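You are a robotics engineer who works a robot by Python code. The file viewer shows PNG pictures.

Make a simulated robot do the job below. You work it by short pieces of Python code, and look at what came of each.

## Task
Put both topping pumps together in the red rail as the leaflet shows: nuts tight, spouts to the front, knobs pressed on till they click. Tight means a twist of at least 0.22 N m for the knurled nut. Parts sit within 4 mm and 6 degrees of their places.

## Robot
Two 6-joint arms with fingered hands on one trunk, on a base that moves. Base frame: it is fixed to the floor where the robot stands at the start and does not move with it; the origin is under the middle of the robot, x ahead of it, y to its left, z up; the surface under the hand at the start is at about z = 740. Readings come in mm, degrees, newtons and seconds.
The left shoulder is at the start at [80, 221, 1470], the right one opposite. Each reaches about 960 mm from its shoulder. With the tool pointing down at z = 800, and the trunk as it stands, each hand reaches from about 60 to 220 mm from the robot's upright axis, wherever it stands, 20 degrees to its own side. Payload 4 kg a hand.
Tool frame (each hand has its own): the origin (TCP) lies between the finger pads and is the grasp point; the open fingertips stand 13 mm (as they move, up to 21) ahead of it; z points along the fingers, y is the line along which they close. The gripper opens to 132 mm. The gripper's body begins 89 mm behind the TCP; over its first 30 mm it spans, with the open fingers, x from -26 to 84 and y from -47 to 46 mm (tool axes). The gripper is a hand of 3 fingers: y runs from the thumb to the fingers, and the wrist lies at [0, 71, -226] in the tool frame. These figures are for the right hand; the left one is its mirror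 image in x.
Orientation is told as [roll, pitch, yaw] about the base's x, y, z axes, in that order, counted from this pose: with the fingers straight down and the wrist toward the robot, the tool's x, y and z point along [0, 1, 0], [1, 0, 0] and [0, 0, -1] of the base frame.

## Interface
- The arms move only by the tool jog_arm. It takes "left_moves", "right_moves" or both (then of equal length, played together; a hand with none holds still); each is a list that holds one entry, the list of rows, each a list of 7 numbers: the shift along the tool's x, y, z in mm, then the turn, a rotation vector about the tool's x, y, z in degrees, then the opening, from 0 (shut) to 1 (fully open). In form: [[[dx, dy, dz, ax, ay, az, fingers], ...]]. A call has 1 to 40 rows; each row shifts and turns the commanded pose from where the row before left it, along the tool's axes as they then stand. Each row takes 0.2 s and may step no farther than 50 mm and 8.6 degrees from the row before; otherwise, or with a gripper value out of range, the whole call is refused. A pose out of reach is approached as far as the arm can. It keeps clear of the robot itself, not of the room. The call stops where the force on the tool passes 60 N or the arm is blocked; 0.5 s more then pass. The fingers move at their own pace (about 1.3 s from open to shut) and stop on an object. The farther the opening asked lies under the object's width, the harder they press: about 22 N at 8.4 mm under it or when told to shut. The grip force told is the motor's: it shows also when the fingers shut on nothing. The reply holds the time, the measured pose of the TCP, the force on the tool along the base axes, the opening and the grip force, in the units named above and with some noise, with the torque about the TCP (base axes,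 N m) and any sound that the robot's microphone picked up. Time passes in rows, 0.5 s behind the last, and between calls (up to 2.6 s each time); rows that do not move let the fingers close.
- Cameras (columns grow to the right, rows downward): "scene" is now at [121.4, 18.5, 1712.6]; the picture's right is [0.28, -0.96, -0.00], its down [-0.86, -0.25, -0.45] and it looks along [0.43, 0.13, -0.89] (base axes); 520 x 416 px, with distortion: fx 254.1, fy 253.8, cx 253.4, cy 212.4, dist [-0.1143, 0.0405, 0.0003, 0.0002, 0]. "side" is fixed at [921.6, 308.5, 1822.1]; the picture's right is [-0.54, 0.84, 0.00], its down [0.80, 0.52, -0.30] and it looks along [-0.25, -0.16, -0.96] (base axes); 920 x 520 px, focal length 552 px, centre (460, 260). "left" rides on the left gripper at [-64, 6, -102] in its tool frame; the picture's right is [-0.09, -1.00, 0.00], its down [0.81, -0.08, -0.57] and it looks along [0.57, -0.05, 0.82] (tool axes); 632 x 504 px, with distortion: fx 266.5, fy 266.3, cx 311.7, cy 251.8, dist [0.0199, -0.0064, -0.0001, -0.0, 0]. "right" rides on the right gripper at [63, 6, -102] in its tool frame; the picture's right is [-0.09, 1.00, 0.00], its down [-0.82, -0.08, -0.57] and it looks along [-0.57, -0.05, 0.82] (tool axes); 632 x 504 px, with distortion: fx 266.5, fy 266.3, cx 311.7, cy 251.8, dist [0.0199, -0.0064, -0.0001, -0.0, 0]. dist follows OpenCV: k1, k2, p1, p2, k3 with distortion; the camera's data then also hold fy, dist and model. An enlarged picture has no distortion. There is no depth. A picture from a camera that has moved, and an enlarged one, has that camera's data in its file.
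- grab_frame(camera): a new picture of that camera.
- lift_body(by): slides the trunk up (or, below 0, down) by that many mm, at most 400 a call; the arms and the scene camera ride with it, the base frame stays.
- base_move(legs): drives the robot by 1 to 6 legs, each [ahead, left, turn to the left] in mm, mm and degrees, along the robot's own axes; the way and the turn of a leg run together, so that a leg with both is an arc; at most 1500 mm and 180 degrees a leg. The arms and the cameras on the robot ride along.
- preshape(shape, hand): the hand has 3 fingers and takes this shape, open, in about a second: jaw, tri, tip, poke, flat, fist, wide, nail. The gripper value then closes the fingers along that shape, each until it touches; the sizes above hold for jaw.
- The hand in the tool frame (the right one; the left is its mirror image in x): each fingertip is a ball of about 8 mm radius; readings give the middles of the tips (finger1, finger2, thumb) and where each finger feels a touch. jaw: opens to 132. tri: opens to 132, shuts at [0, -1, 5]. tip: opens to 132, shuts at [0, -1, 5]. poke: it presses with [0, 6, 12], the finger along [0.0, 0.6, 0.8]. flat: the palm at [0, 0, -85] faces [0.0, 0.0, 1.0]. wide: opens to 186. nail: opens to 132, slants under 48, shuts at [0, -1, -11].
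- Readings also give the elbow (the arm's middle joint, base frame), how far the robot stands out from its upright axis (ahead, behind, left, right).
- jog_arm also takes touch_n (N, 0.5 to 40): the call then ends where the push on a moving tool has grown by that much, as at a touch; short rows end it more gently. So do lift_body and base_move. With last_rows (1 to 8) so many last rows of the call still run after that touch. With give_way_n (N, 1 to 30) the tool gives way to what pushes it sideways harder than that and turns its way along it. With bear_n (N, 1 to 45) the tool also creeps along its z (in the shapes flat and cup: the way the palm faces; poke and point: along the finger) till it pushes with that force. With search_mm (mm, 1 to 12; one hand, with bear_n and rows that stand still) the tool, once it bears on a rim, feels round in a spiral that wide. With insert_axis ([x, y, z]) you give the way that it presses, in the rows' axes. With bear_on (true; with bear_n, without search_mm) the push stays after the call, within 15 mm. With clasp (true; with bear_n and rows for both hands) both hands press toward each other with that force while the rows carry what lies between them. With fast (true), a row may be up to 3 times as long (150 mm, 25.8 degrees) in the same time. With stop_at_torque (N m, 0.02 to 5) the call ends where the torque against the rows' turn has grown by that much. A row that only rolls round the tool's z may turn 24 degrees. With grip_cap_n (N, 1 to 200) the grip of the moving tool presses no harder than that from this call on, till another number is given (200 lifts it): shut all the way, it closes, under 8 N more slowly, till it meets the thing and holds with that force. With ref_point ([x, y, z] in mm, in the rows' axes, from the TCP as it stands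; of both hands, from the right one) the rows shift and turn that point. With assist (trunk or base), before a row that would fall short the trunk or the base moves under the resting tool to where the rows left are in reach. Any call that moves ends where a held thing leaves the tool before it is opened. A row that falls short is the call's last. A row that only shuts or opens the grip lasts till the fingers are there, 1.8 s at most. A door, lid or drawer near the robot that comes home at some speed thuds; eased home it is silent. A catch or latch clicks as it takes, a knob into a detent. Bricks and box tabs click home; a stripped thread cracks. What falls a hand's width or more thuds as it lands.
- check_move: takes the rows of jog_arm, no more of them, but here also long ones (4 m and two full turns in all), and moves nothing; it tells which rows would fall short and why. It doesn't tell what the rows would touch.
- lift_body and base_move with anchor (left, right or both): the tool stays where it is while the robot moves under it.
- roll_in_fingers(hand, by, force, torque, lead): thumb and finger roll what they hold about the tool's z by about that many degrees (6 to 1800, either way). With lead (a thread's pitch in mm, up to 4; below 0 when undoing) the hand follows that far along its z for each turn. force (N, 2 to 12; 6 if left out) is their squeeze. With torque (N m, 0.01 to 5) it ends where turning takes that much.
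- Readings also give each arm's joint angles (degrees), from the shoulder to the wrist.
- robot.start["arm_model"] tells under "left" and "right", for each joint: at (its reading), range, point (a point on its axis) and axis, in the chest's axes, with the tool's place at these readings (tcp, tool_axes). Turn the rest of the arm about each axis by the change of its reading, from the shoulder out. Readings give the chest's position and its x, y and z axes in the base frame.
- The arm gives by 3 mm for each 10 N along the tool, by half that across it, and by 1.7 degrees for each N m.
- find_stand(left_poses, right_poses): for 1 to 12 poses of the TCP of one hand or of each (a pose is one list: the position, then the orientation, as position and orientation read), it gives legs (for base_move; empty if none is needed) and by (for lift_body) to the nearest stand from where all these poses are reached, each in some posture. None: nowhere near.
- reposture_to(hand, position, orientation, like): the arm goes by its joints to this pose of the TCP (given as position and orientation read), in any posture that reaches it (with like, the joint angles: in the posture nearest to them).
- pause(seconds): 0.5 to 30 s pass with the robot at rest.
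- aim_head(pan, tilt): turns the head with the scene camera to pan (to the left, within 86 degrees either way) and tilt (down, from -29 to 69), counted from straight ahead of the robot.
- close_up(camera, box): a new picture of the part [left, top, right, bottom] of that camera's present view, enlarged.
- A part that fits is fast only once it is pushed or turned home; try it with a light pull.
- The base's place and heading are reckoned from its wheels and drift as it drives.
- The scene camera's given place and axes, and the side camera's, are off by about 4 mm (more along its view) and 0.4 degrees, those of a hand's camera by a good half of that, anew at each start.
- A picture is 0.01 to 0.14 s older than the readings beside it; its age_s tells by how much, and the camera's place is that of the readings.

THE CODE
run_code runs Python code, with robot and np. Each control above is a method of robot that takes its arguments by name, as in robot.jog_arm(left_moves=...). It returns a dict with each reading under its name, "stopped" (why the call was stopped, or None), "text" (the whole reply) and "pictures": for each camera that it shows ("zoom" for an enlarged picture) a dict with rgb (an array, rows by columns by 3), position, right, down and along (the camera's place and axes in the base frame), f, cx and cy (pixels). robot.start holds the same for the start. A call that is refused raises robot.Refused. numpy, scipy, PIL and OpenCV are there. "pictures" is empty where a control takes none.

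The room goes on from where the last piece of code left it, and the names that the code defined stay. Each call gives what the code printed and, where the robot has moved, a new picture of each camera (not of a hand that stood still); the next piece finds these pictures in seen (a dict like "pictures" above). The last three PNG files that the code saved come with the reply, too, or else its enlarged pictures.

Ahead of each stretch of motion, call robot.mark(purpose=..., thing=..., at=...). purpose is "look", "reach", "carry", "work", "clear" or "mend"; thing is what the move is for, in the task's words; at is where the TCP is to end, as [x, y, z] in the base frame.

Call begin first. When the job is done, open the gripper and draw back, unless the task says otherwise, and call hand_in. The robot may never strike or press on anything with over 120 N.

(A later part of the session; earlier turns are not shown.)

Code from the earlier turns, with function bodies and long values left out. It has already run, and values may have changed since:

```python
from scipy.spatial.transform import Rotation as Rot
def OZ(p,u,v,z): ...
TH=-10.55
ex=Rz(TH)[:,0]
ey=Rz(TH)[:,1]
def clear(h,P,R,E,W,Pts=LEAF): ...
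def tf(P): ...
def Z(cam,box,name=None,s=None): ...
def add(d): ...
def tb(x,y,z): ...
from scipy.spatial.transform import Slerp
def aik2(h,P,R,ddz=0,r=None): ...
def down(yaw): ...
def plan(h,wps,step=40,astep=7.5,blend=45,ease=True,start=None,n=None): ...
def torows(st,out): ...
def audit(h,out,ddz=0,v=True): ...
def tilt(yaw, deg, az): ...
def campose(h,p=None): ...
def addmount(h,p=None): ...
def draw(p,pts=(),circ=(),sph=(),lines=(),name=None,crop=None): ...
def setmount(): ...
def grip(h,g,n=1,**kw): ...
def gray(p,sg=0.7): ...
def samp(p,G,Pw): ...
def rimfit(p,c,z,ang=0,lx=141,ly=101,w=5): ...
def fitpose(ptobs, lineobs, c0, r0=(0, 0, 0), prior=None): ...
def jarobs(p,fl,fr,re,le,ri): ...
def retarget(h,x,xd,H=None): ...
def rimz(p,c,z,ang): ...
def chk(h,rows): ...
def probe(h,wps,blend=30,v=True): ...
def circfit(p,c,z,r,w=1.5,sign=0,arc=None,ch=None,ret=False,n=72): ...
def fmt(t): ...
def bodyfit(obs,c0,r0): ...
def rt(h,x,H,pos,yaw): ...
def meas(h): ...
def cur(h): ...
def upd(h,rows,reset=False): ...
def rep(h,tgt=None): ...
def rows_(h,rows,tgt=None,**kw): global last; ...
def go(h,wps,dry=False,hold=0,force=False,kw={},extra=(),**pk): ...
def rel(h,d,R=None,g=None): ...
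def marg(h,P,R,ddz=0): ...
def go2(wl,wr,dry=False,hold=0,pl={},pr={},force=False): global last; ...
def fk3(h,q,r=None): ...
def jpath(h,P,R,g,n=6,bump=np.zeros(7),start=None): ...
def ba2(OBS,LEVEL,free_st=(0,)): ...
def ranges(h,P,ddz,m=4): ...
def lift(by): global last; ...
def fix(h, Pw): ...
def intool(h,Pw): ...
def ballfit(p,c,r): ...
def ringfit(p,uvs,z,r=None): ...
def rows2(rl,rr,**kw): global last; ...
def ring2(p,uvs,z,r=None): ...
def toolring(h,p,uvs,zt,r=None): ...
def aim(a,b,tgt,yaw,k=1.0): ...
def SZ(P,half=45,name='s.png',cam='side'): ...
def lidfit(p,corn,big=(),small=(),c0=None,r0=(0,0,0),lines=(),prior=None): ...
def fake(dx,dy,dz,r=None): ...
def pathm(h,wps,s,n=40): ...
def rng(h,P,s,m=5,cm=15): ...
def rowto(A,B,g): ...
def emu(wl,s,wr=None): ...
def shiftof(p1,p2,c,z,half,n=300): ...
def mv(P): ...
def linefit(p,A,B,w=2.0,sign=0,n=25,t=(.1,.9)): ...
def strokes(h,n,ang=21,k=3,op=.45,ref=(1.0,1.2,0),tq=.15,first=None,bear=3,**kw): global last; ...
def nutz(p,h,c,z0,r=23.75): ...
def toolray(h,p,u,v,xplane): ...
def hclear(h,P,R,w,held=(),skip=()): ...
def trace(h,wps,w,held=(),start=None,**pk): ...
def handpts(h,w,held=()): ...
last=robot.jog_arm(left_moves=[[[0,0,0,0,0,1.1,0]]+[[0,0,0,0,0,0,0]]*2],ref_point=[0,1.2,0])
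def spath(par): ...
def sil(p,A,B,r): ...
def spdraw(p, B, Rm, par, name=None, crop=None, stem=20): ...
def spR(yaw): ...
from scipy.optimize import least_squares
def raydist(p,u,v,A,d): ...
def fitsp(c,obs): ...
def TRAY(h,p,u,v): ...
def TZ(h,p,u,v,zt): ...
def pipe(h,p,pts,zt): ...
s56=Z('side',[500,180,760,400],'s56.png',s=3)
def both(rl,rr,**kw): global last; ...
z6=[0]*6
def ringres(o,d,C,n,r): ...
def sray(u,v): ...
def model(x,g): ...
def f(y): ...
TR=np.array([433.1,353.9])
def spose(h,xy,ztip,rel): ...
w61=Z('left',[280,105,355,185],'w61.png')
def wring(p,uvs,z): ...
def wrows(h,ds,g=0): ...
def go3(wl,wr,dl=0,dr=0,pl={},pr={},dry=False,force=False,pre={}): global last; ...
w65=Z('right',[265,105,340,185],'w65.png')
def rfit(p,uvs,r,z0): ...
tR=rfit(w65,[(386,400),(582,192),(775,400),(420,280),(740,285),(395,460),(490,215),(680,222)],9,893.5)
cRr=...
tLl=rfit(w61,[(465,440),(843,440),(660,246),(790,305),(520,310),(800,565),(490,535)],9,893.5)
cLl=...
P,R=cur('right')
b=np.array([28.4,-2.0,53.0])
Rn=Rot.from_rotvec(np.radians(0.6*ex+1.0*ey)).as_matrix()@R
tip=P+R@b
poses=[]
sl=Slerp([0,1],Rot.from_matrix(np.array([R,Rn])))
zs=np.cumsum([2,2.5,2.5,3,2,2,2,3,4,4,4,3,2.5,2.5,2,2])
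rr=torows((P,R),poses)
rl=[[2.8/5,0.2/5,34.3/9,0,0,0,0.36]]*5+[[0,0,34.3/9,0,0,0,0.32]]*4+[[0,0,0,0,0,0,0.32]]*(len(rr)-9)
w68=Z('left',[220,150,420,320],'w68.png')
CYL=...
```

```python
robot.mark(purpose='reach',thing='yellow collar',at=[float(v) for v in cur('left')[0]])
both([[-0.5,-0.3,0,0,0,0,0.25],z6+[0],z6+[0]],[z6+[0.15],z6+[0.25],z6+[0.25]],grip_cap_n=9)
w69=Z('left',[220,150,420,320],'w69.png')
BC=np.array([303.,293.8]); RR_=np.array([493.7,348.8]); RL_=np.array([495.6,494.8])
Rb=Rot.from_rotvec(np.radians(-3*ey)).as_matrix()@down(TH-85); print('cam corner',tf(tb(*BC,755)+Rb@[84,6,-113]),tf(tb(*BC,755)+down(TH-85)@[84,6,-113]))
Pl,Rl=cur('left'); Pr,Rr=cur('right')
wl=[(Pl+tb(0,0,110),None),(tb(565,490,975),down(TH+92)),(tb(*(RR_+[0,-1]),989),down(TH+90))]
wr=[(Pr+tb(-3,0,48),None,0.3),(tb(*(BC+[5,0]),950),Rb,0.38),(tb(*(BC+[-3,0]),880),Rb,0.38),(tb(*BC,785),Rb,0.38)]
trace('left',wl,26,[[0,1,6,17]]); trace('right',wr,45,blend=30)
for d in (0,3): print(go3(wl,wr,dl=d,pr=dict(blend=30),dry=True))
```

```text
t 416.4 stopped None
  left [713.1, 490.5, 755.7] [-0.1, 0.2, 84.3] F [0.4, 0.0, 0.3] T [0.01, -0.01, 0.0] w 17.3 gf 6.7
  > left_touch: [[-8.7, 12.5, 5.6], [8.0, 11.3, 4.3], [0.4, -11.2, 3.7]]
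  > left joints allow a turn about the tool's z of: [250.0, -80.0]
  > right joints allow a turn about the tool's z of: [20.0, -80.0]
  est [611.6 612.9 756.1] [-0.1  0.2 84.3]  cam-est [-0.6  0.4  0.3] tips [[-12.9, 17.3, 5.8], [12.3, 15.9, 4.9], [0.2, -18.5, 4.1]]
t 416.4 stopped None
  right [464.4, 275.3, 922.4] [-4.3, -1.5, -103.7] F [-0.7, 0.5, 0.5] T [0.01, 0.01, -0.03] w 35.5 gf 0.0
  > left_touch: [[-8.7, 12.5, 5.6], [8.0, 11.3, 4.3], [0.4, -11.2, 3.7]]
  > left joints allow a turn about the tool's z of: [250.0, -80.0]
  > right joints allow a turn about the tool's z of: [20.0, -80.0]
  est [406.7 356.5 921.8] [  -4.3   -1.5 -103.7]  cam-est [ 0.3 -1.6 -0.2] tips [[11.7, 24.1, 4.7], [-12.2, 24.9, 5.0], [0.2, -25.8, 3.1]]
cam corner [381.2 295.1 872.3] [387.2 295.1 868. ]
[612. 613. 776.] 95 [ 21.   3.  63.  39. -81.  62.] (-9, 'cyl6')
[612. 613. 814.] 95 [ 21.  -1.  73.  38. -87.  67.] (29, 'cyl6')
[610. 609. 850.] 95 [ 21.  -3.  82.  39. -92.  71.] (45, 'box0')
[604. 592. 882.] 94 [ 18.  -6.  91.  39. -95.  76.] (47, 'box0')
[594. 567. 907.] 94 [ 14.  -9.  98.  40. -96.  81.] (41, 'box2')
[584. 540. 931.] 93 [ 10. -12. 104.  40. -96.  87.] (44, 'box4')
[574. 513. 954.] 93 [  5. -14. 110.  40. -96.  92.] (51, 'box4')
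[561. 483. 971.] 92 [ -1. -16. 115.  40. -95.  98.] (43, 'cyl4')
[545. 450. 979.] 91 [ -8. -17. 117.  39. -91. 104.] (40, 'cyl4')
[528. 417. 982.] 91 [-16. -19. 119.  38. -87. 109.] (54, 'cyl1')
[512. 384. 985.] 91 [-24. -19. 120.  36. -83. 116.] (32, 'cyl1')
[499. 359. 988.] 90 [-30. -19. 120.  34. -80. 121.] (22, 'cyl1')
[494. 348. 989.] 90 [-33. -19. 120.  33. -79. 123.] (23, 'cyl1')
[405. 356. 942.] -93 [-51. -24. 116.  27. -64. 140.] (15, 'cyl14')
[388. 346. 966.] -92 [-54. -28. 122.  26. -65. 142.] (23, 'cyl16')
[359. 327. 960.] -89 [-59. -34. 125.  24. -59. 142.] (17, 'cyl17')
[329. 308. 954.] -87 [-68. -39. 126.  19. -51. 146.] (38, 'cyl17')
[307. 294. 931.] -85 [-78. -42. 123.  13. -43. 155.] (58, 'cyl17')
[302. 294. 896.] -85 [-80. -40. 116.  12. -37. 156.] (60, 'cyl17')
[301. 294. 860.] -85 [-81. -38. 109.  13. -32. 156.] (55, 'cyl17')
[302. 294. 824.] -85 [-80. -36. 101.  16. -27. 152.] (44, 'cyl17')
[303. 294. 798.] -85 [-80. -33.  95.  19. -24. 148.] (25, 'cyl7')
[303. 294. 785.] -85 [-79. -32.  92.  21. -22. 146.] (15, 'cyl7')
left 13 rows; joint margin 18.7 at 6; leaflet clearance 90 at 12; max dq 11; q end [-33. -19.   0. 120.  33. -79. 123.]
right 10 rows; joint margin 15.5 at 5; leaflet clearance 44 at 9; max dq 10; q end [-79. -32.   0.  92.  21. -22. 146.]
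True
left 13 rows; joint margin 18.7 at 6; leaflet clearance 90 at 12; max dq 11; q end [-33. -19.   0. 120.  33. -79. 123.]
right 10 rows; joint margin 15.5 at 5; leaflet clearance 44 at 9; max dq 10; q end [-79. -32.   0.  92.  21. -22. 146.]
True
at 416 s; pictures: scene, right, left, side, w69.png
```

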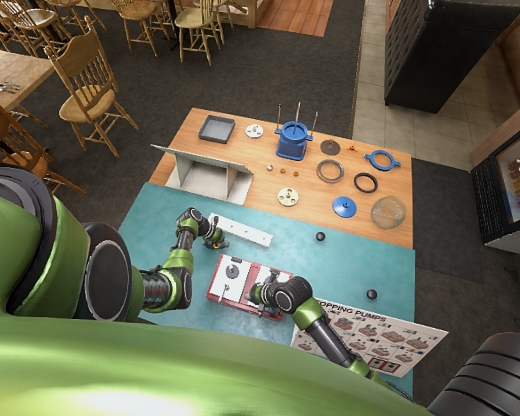

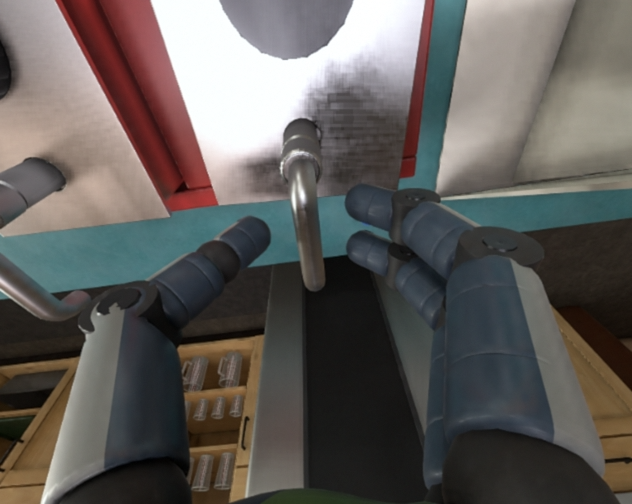

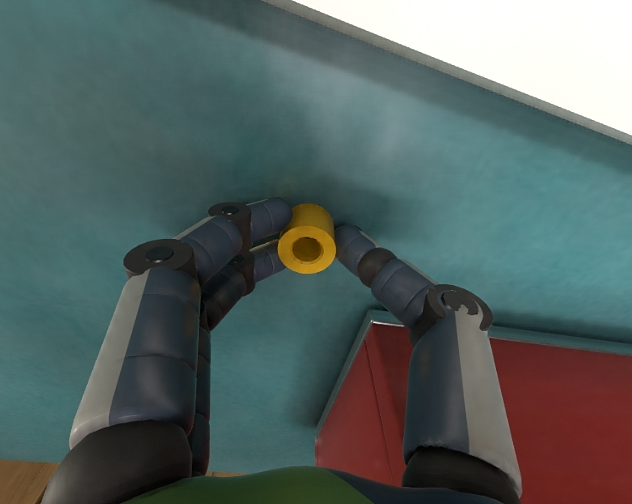

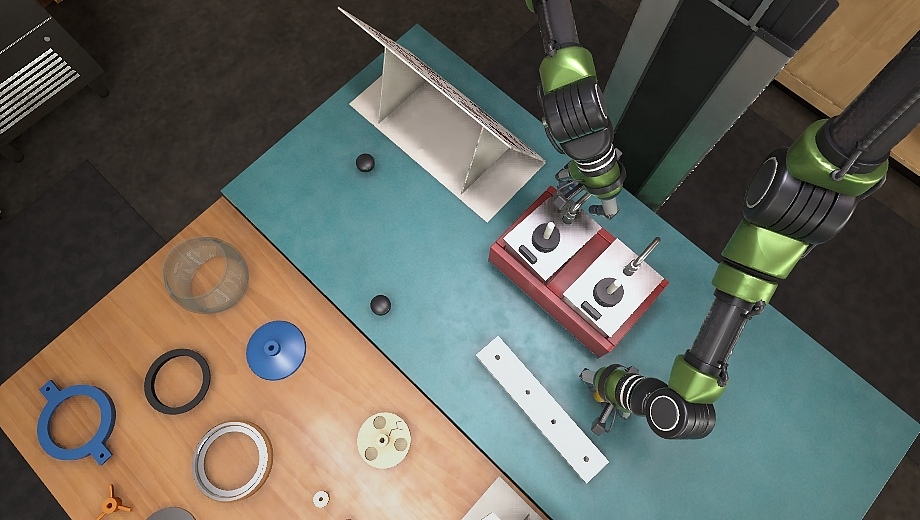

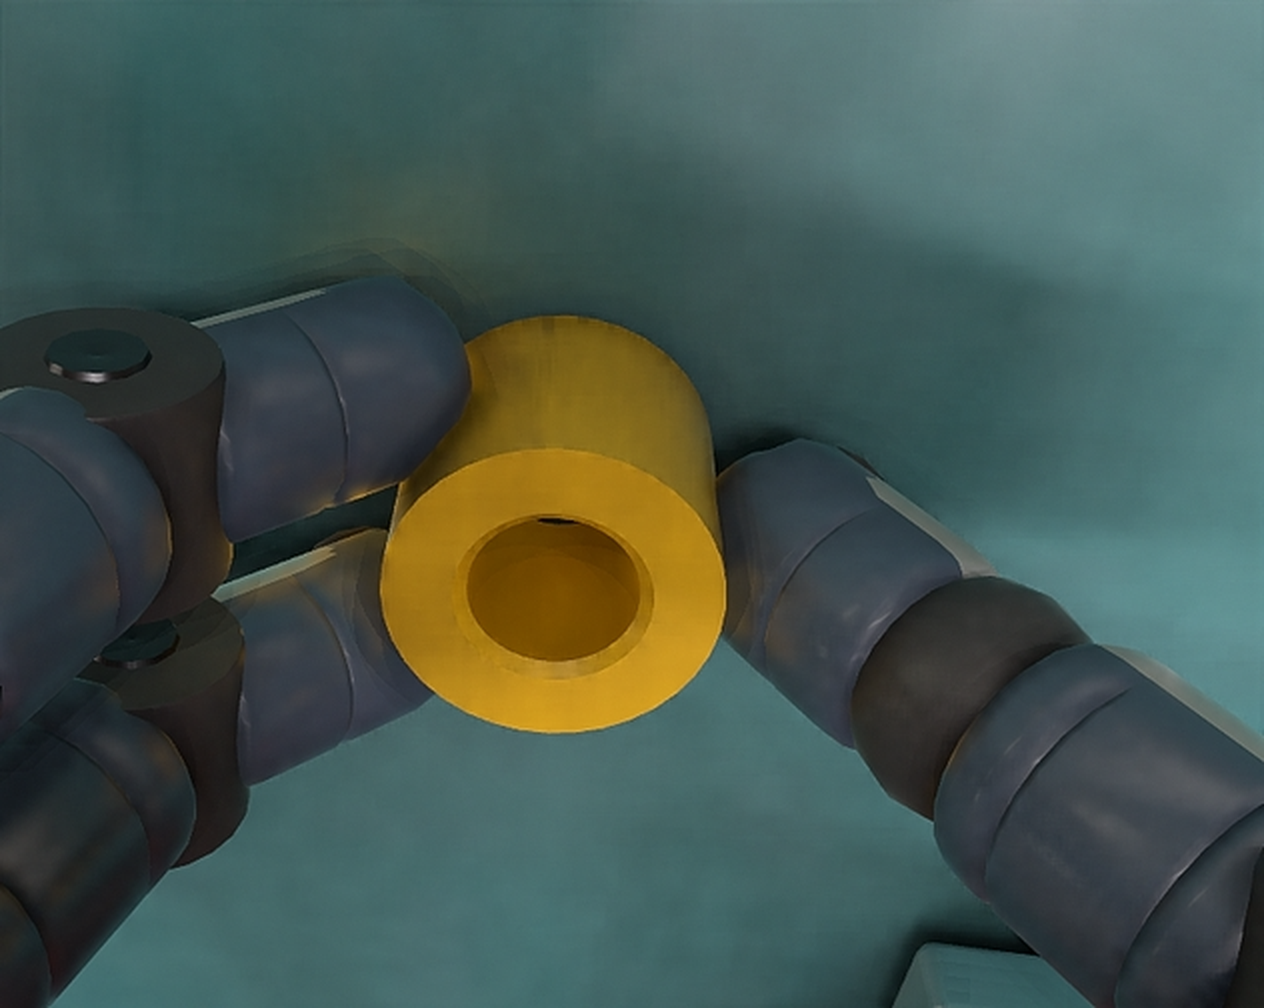

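```python
robot.mark(purpose='carry',thing='yellow collar',at=[float(v) for v in tb(*RR_,910)])
wr=[(Pr+tb(-3,0,52),None,0.3),(tb(*(BC+[5,0]),955),Rb,0.38),(tb(*(BC+[-3,0]),880),Rb,0.38),(tb(*BC,785),Rb,0.38)]
go3(wl,wr,pr=dict(blend=30,step=34))
w70=Z('left',[220,130,420,300],'w70.png'); w71=Z('right',[200,130,400,300],'w71.png'); s64=SZ(tb(*RR_,945),30,'s64.png')
```

```text
left 13 rows; joint margin 18.7 at 6; leaflet clearance 90 at 12; max dq 11; q end [-33. -19.   0. 120.  33. -79. 123.]
right 11 rows; joint margin 15.4 at 6; leaflet clearance 44 at 10; max dq 10; q end [-79. -32.   0.  92.  21. -22. 146.]
t 420.3 stopped None
  left [548.9, 249.3, 988.2] [0.0, 0.1, 79.5] F [0.3, 0.0, -0.8] T [-0.01, 0.04, -0.01] w 16.2 gf 9.3
  > left_touch: [[-9.0, 12.0, 5.3], [8.2, 11.6, 5.1], [-0.4, -11.2, 3.4]]
  > left joints allow a turn about the tool's z of: [50.0, -40.0]
  > right joints allow a turn about the tool's z of: [0.0, 0.0]
  est [493.3 346.9 988.4] [ 0.   0.1 79.5] err [-0.4 -0.9 -0.6] cam-est [-1.   0.5 -0.4] tips [[-12.9, 17.3, 5.8], [12.3, 15.9, 4.9], [0.2, -16.6, 3.8]]
t 420.3 stopped None
  right [353.1, 232.0, 785.9] [3.0, -0.4, -95.6] F [-0.3, 0.2, -0.2] T [0.01, -0.02, 0.0] w 50.2 gf 0.0
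  > left_touch: [[-9.0, 12.0, 5.3], [8.2, 11.6, 5.1], [-0.4, -11.2, 3.4]]
  > left joints allow a turn about the tool's z of: [50.0, -40.0]
  > right joints allow a turn about the tool's z of: [0.0, 0.0]
  est [303.5 293.  785.3] [  3.   -0.3 -95.6] err [ 0.5 -0.8  0.3] cam-est [-0.7 -0.3 -0.4] tips [[12.3, 32.1, 5.3], [-12.4, 31.6, 4.9], [-0.4, -34.3, 4.5]]
at 420 s; pictures: scene, right, left, side, w70.png, w71.png, s64.png
```

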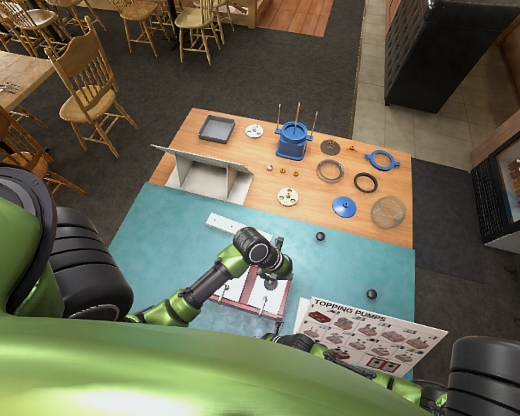

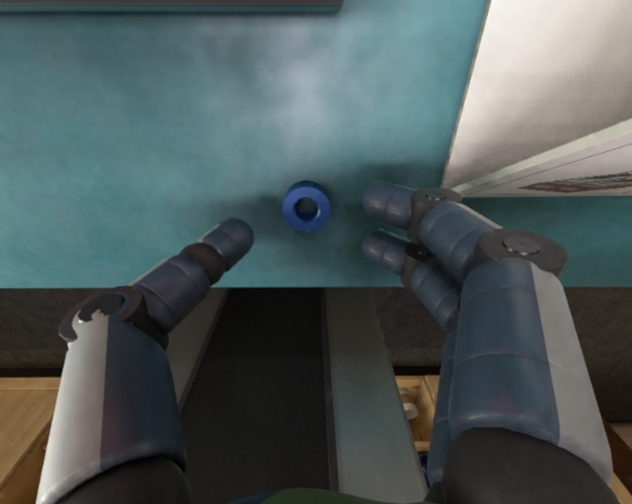

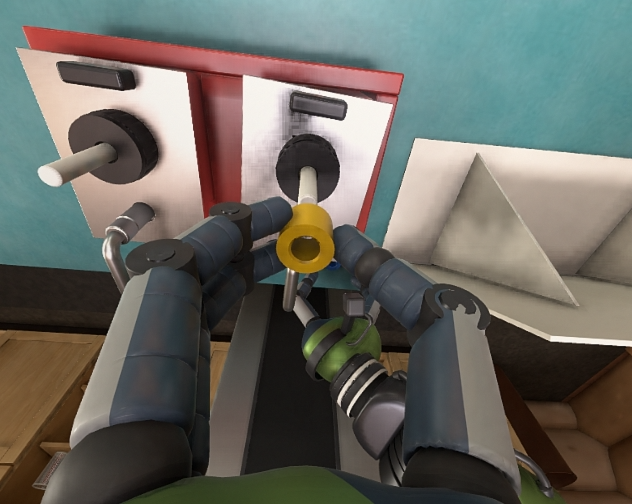

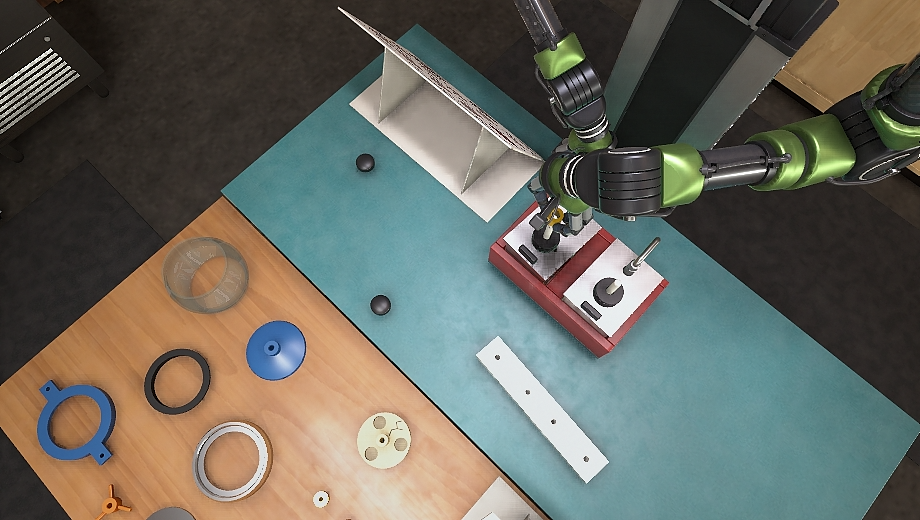

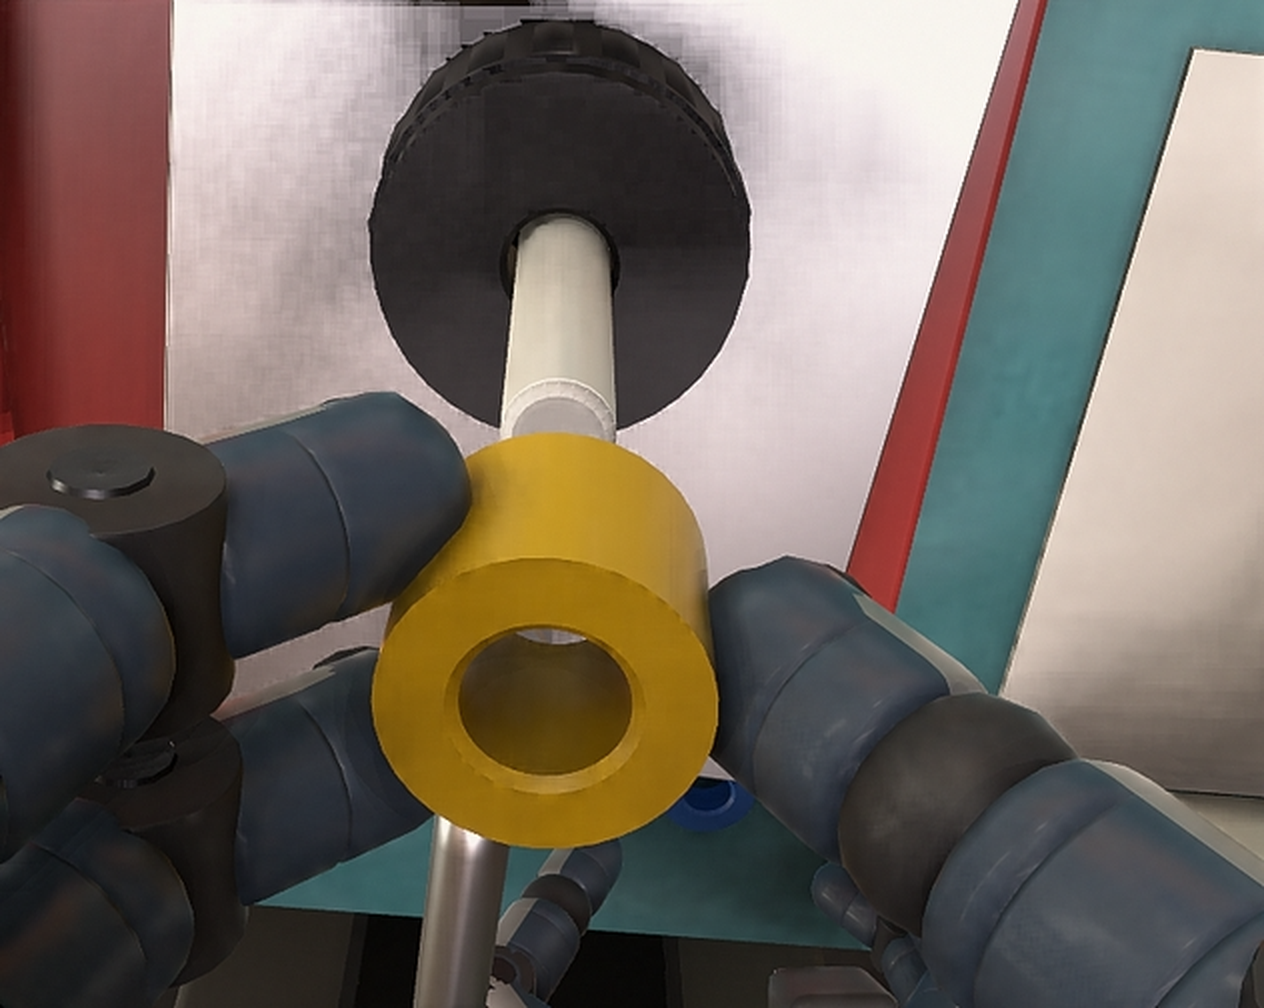

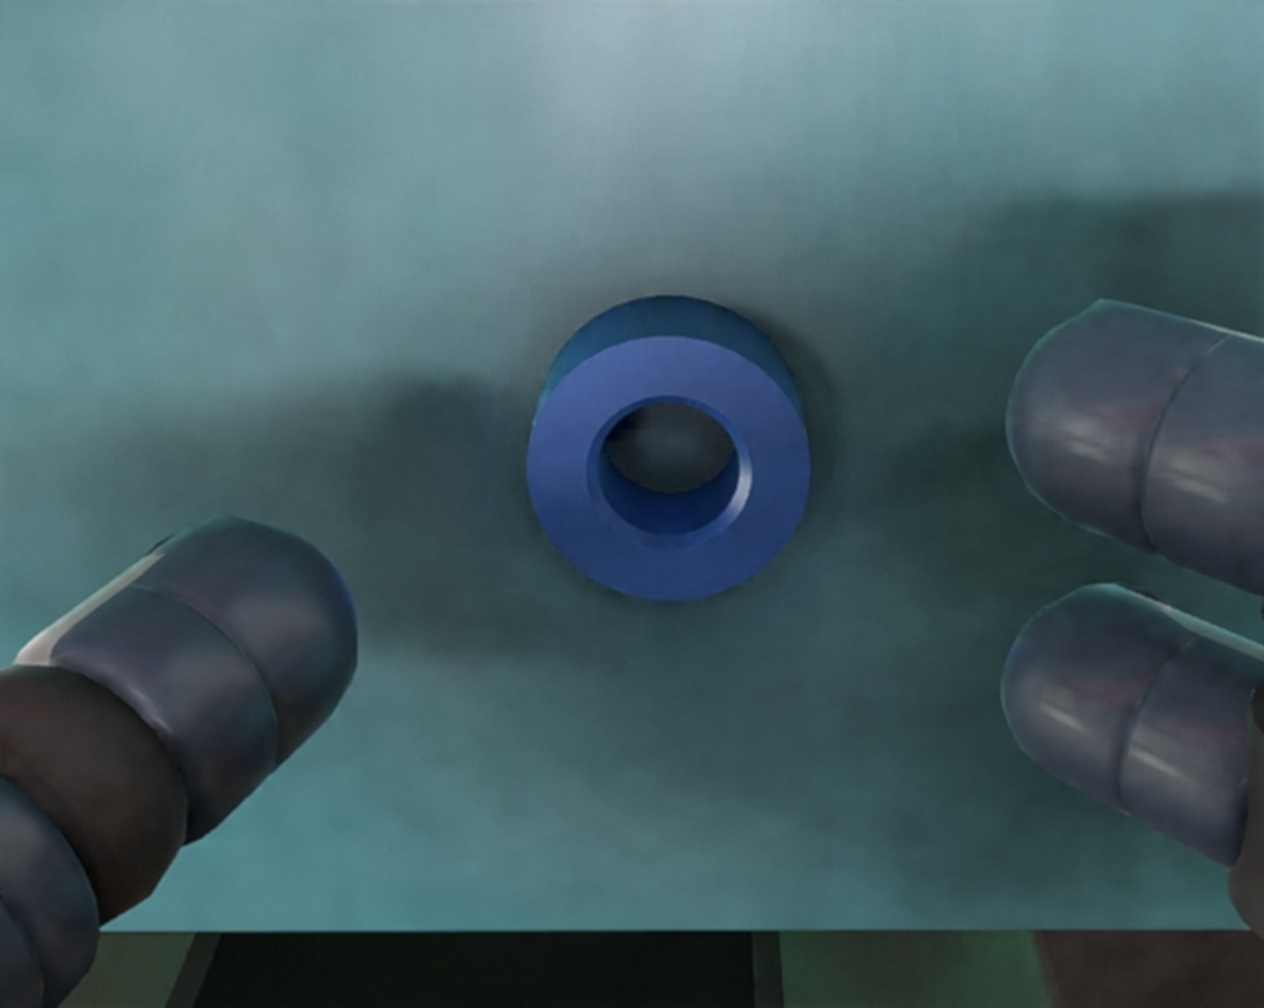

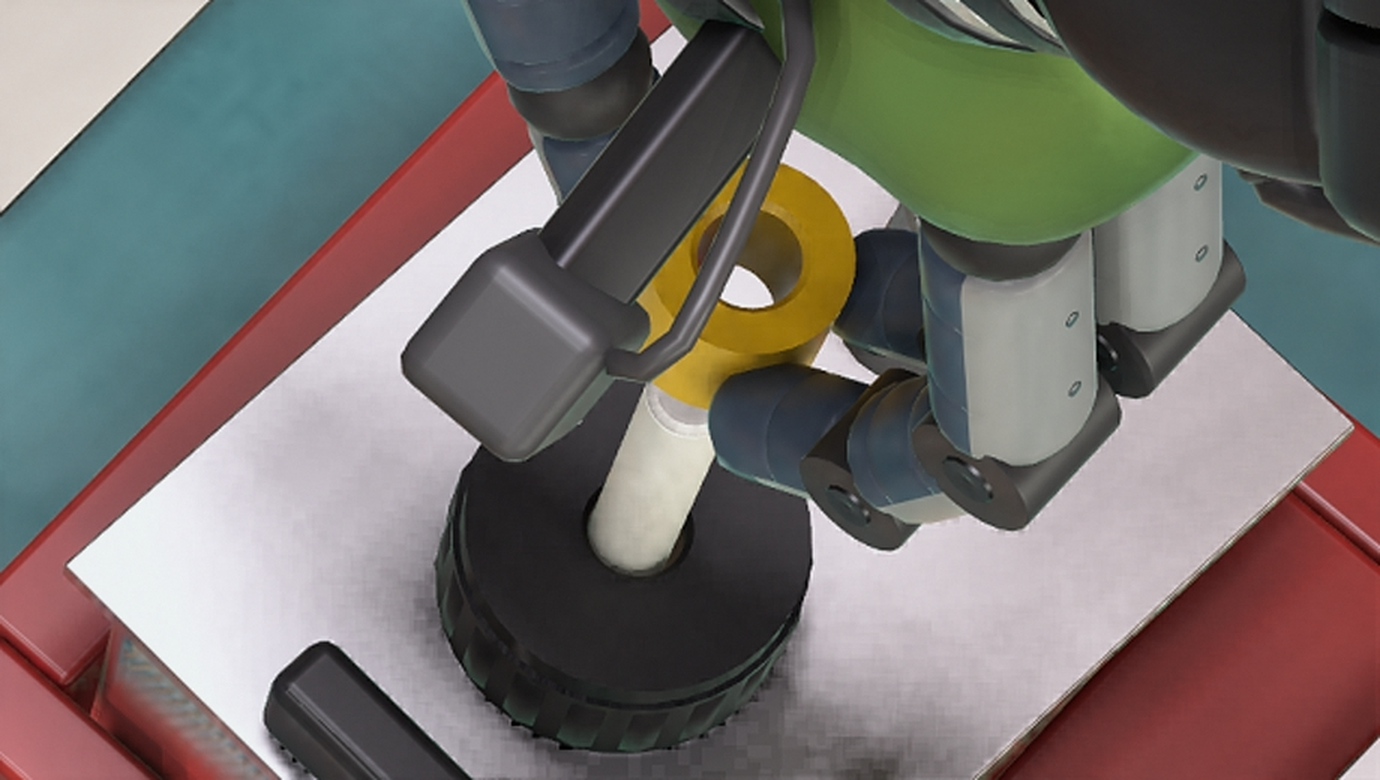

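```python
def cfit(h,p,top,bot,H,x0,r=13):
    T=[TRAY(h,p,*uv) for uv in top]; B=[TRAY(h,p,*uv) for uv in bot]
    def f(x):
        n=np.array([np.tan(np.radians(x[3])),np.tan(np.radians(x[4])),1]); n/=np.linalg.norm(n)
        return np.r_[[ringres(o,d,x[:3],n,r) for o,d in T],[ringres(o,d,x[:3]+n*H,n,r) for o,d in B],0.05*(x[2]-x0[2])]
    x=least_squares(f,x0).x; n=np.array([np.tan(np.radians(x[3])),np.tan(np.radians(x[4])),1]); n/=np.linalg.norm(n)
    print('top',x[:3].round(2),'tilt',x[3:].round(2),'bottom',(x[:3]+n*H).round(2),'res',f(x).std().round(3)); return x[:3],x[:3]+n*H
cfit('left',w68,[(385,580),(731,580),(558,441),(558,727),(435,480),(680,480),(437,685),(680,685)],[(562,309),(480,331),(425,385),(640,330),(698,390)],21.5,[0,1,-5.4,0,0])
ya,yb=cfit('left',w70,[(372,703),(718,703),(545,558),(545,848),(425,599),(665,599),(425,808),(665,808)],[(553,432),(472,456),(640,459),(698,535)],21.5,[0,1,-5.4,0,0])
rod=[(502,430),(557,378),(615,432),(520,393),(597,394)]
for zz in (43.4,45.4,47.4): print(zz,toolring('left',w70,rod,zz))
print('nut hole',toolring('left',w70,[(500,263),(620,263),(560,208),(519,224),(602,224),(510,295)],94.4))
print('nut',toolring('left',w70,[(370,240),(750,235),(400,345),(720,345),(470,415),(650,417)],96))
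print('side: collar',wring(s64,[(855,255),(835,195),(790,163),(835,318),(760,354),(700,338),(660,275)],993.8),'rod',wring(s64,[(648,398),(660,423),(685,435),(708,430)],942))
print('blue',wring(w71,[(527,468),(810,468),(668,336),(668,601),(570,373),(767,373),(570,563),(767,563)],752.6),wring(w71,[(668,295),(600,312),(555,355),(735,312),(782,355)],740),tf(campose('right',w71)[0]))
print(rfit(w71,[(527,468),(810,468),(668,336),(668,601),(570,373),(767,373),(570,563),(767,563)],13,752))
```

```text
top [-1.1  1.1 -6.1] tilt [0.  0.2] bottom [-1.1  1.1 15.4] res 0.07
top [-0.7  2.  -5.9] tilt [ 1.  -0.5] bottom [-0.3  1.8 15.6] res 0.106
43.4 (array([-0.8,  1.7, 43.4]), np.float64(5.66))
45.4 (array([ 0.1,  1.6, 45.4]), np.float64(5.74))
47.4 (array([ 1. ,  1.6, 47.4]), np.float64(5.82))
nut hole (array([-0. ,  2.1, 94.4]), np.float64(7.56))
nut (array([-0.1,  2.2, 96. ]), np.float64(24.16))
side: collar [494.  349.   12.9] rod [493.6 348.1   5.1]
blue [300.8 294.2  13. ] [300.4 294.4  13.1] [302.8 292.7 784.9]
[300.6 294.3 752.2]
at 420 s; pictures: none, as the robot has not moved
```

```python
rl=[[0.3,-0.1,8,0,0,0,0]]+[[0,0,d,0,0,0,0] for d in (10,8,4,4,5,10,10,10,5,3,2.5,2)]
print(sum(r[2] for r in rl))
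rr=wrows('right',[(-1.25,1.5,-6),(-1.25,1.5,-8),(0,0,-8),(0,0,-4),(0,0,-3),(0,0,-1.8)],0.33)
rr+=[z6+[0.33]]*(len(rl)-len(rr))
print(robot.check_move(left_moves=[rl],right_moves=[rr])['text'])
assert 'fall short' not in robot.check_move(left_moves=[rl],right_moves=[rr])['text']
both(rl,rr,touch_n=3)
w72=Z('left',[200,130,440,320],'w72.png'); w73=Z('right',[200,150,400,320],'w73.png')
```

```text
81.5
every row is in reach
left fingertips at the last pose, as now bent (base frame): [[564.0, 265.0, 902.0], [540.0, 269.0, 903.0], [546.0, 234.0, 904.0]]
right fingertips at the last pose, as now bent (base frame): [[360.0, 202.0, 750.0], [337.0, 204.0, 749.0], [355.0, 268.0, 750.0]]
t 424.9 stopped stopped in row 13 (right hand): the force on the tool changed by as much as was asked; the commanded pose now lies on the row's line, as far along as the tool got
  left [549.4, 250.1, 908.0] [0.0, 0.0, 79.5] F [-1.6, -0.1, 1.8] T [0.03, 0.0, -0.03] w 16.0 gf 8.9
  > left_touch: [[-8.9, 11.9, 6.0], [8.5, 10.8, 5.1], [0.4, -10.8, 3.8]]
  > right_touch: [-, [-16.3, 28.8, 14.8], -]
  > left joints allow a turn about the tool's z of: [70.0, -40.0]
  > right joints allow a turn about the tool's z of: [0.0, 0.0]
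  > stopped in row 13 (right hand): the force on the tool changed by as much as was asked; the commanded pose now lies on the row's line, as far along as the tool got
  est [493.3 347.1 908. ] [ 0.  -0.  79.5]  cam-est [-1.   0.7  0. ] tips [[-12.9, 17.3, 5.8], [12.3, 15.9, 4.9], [0.2, -16.6, 3.8]]
t 424.9 stopped stopped in row 13 (right hand): the force on the tool changed by as much as was asked; the commanded pose now lies on the row's line, as far along as the tool got
  right [351.0, 234.3, 755.6] [3.0, -0.5, -95.6] F [-0.5, 1.3, 1.1] T [-0.03, 0.01, 0.01] w 44.3 gf 0.1
  > left_touch: [[-8.9, 11.9, 6.0], [8.5, 10.8, 5.1], [0.4, -10.8, 3.8]]
  > right_touch: [-, [-16.3, 28.8, 14.8], -]
  > left joints allow a turn about the tool's z of: [70.0, -40.0]
  > right joints allow a turn about the tool's z of: [0.0, 0.0]
  > stopped in row 13 (right hand): the force on the tool changed by as much as was asked; the commanded pose now lies on the row's line, as far along as the tool got
  est [300.9 295.3 755.4] [  2.9  -0.5 -95.6]  cam-est [-1.3  0.7 -0.2] tips [[11.7, 29.9, 4.8], [-12.1, 29.8, 5.8], [0.4, -31.3, 4.7]]
at 425 s; pictures: scene, right, left, side, w72.png, w73.png
```

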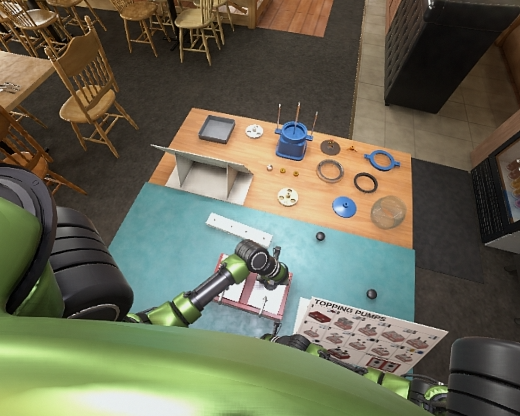

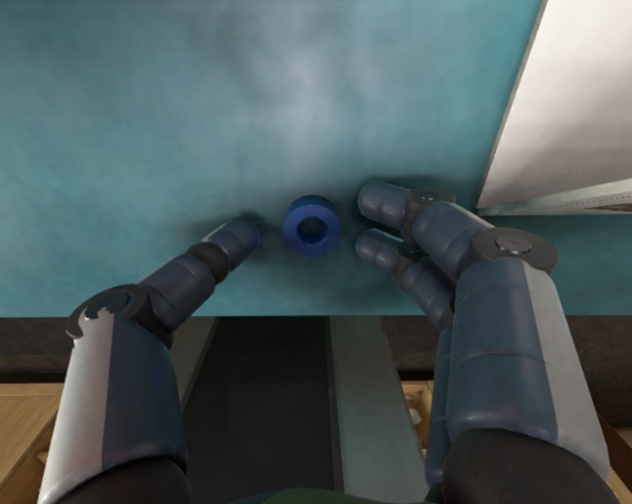

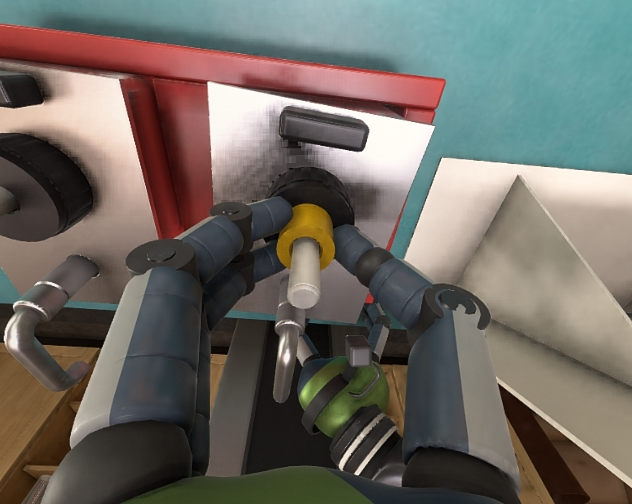

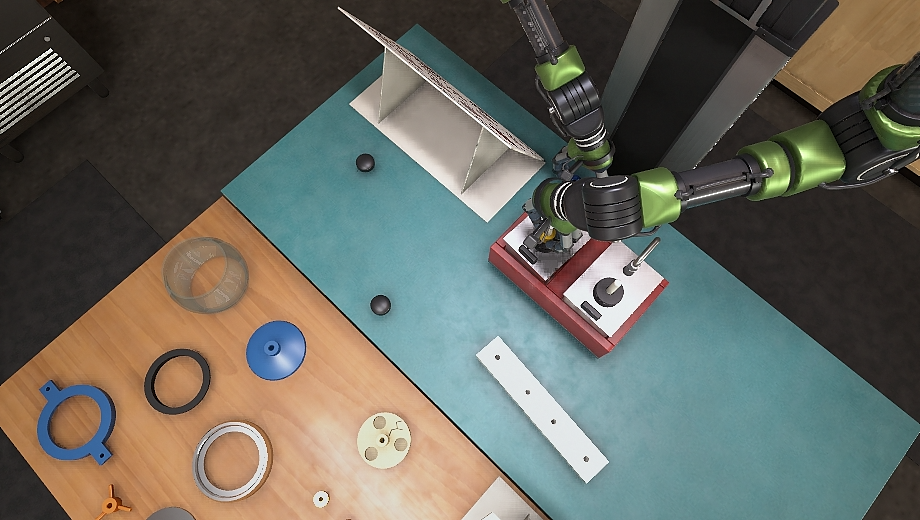

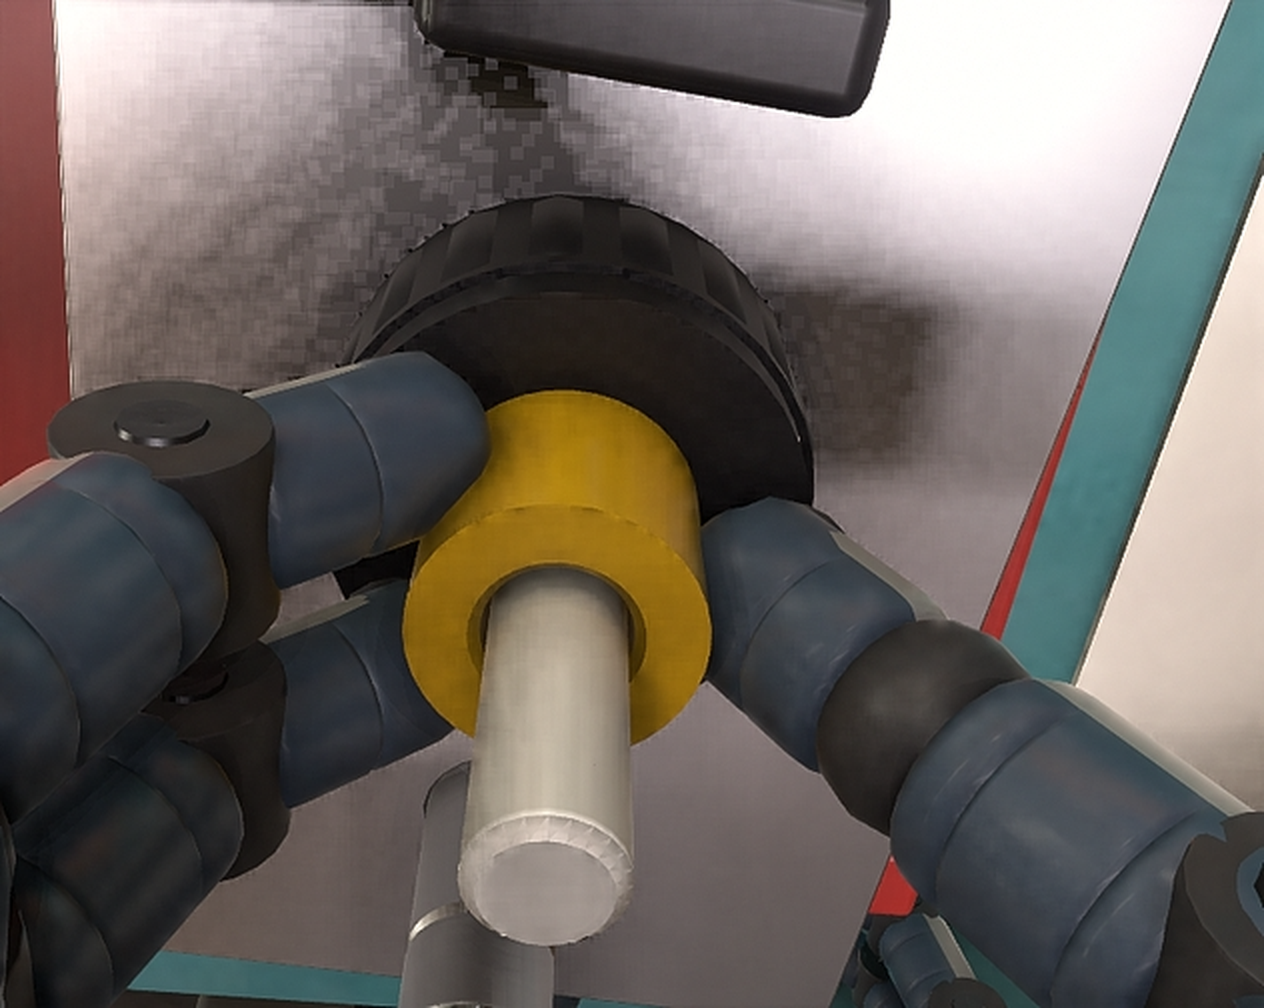

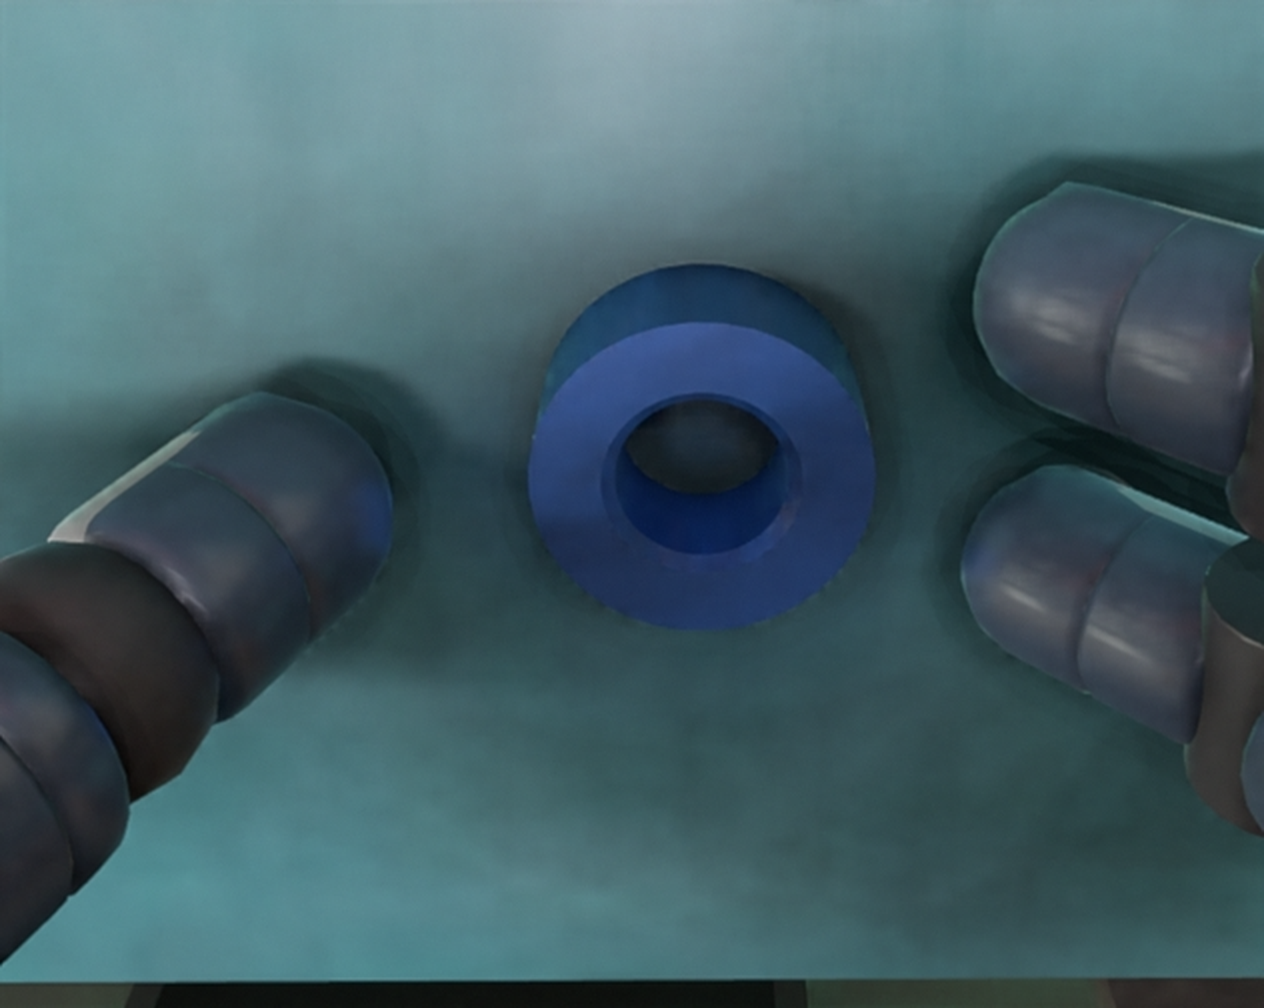

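```python
ba,bb=cfit('right',w73,[(528,478),(876,478),(702,322),(702,630),(580,367),(824,367),(580,587),(824,587)],[(702,263),(620,285),(562,340),(785,285),(842,340)],12,[0,1,3,-3,0])
print(toolring('left',w72,[(404,630),(711,630),(557,505),(450,540),(665,540),(450,720),(665,720)],-6.5))
print('block',tf(OZ(w72,445,50,885)),tf(OZ(w72,835,116,885)))
print(last['right_touch'])
```

```text
top [-0.1  1.5  2.8] tilt [-3.2 -0.2] bottom [-0.8  1.5 14.8] res 0.041
(array([-0.9,  1.8, -6.5]), np.float64(12.85))
block [532.3 363.  885. ] [530.2 329.  885. ]
[None, [-16.3, 28.8, 14.8], None]
at 425 s; pictures: none, as the robot has not moved
```

```python
robot.mark(purpose='reach',thing='blue collar; right pump, to square it',at=[float(v) for v in cur('right')[0]])
rl=[z6+[0.3],z6+[0.48],[0,0.3,3,0,0,0,0.48],[-0.3,0.3,10,0,0,0,0.48],[0,0,7.5,0,0,0,0.48]]
rr=[[0,0,0.2,0,-1.5,0,0.25],z6+[0],z6+[0],z6+[0],z6+[0]]
both(rl,rr,grip_cap_n=9)
w74=Z('left',[180,110,460,340],'w74.png'); w75=Z('right',[200,150,400,320],'w75.png')
```

```text
t 427.4 stopped None
  left [548.8, 249.8, 887.3] [0.0, 0.1, 79.4] F [0.1, 0.2, -0.5] T [-0.01, -0.02, -0.01] w 63.0 gf 0.0
  > right_touch: [[8.0, 12.2, 5.2], [-7.8, 11.5, 5.1], [0.9, -10.3, 3.3]]
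  > left joints allow a turn about the tool's z of: [80.0, -40.0]
  > right joints allow a turn about the tool's z of: [0.0, 0.0]
  est [493.9 347.6 887.6] [ 0.1 -0.  79.5]  cam-est [1.6 0.6 0.4] tips [[-11.9, 40.4, 5.2], [12.4, 39.6, 4.2], [0.2, -40.3, 4.3]]
t 427.4 stopped None
  right [350.9, 234.7, 755.3] [1.5, -0.7, -95.5] F [-0.1, -0.8, 0.3] T [0.02, 0.01, 0.0] w 17.7 gf 8.9
  > right_touch: [[8.0, 12.2, 5.2], [-7.8, 11.5, 5.1], [0.9, -10.3, 3.3]]
  > left joints allow a turn about the tool's z of: [80.0, -40.0]
  > right joints allow a turn about the tool's z of: [0.0, 0.0]
  est [301.  295.4 755.1] [  1.4  -0.6 -95.6]  cam-est [-0.4  0.8 -1.1] tips [[12.0, 17.2, 4.1], [-11.7, 17.0, 5.1], [-0.3, -16.5, 4.6]]
at 427 s; pictures: scene, right, left, side, w74.png, w75.png
```

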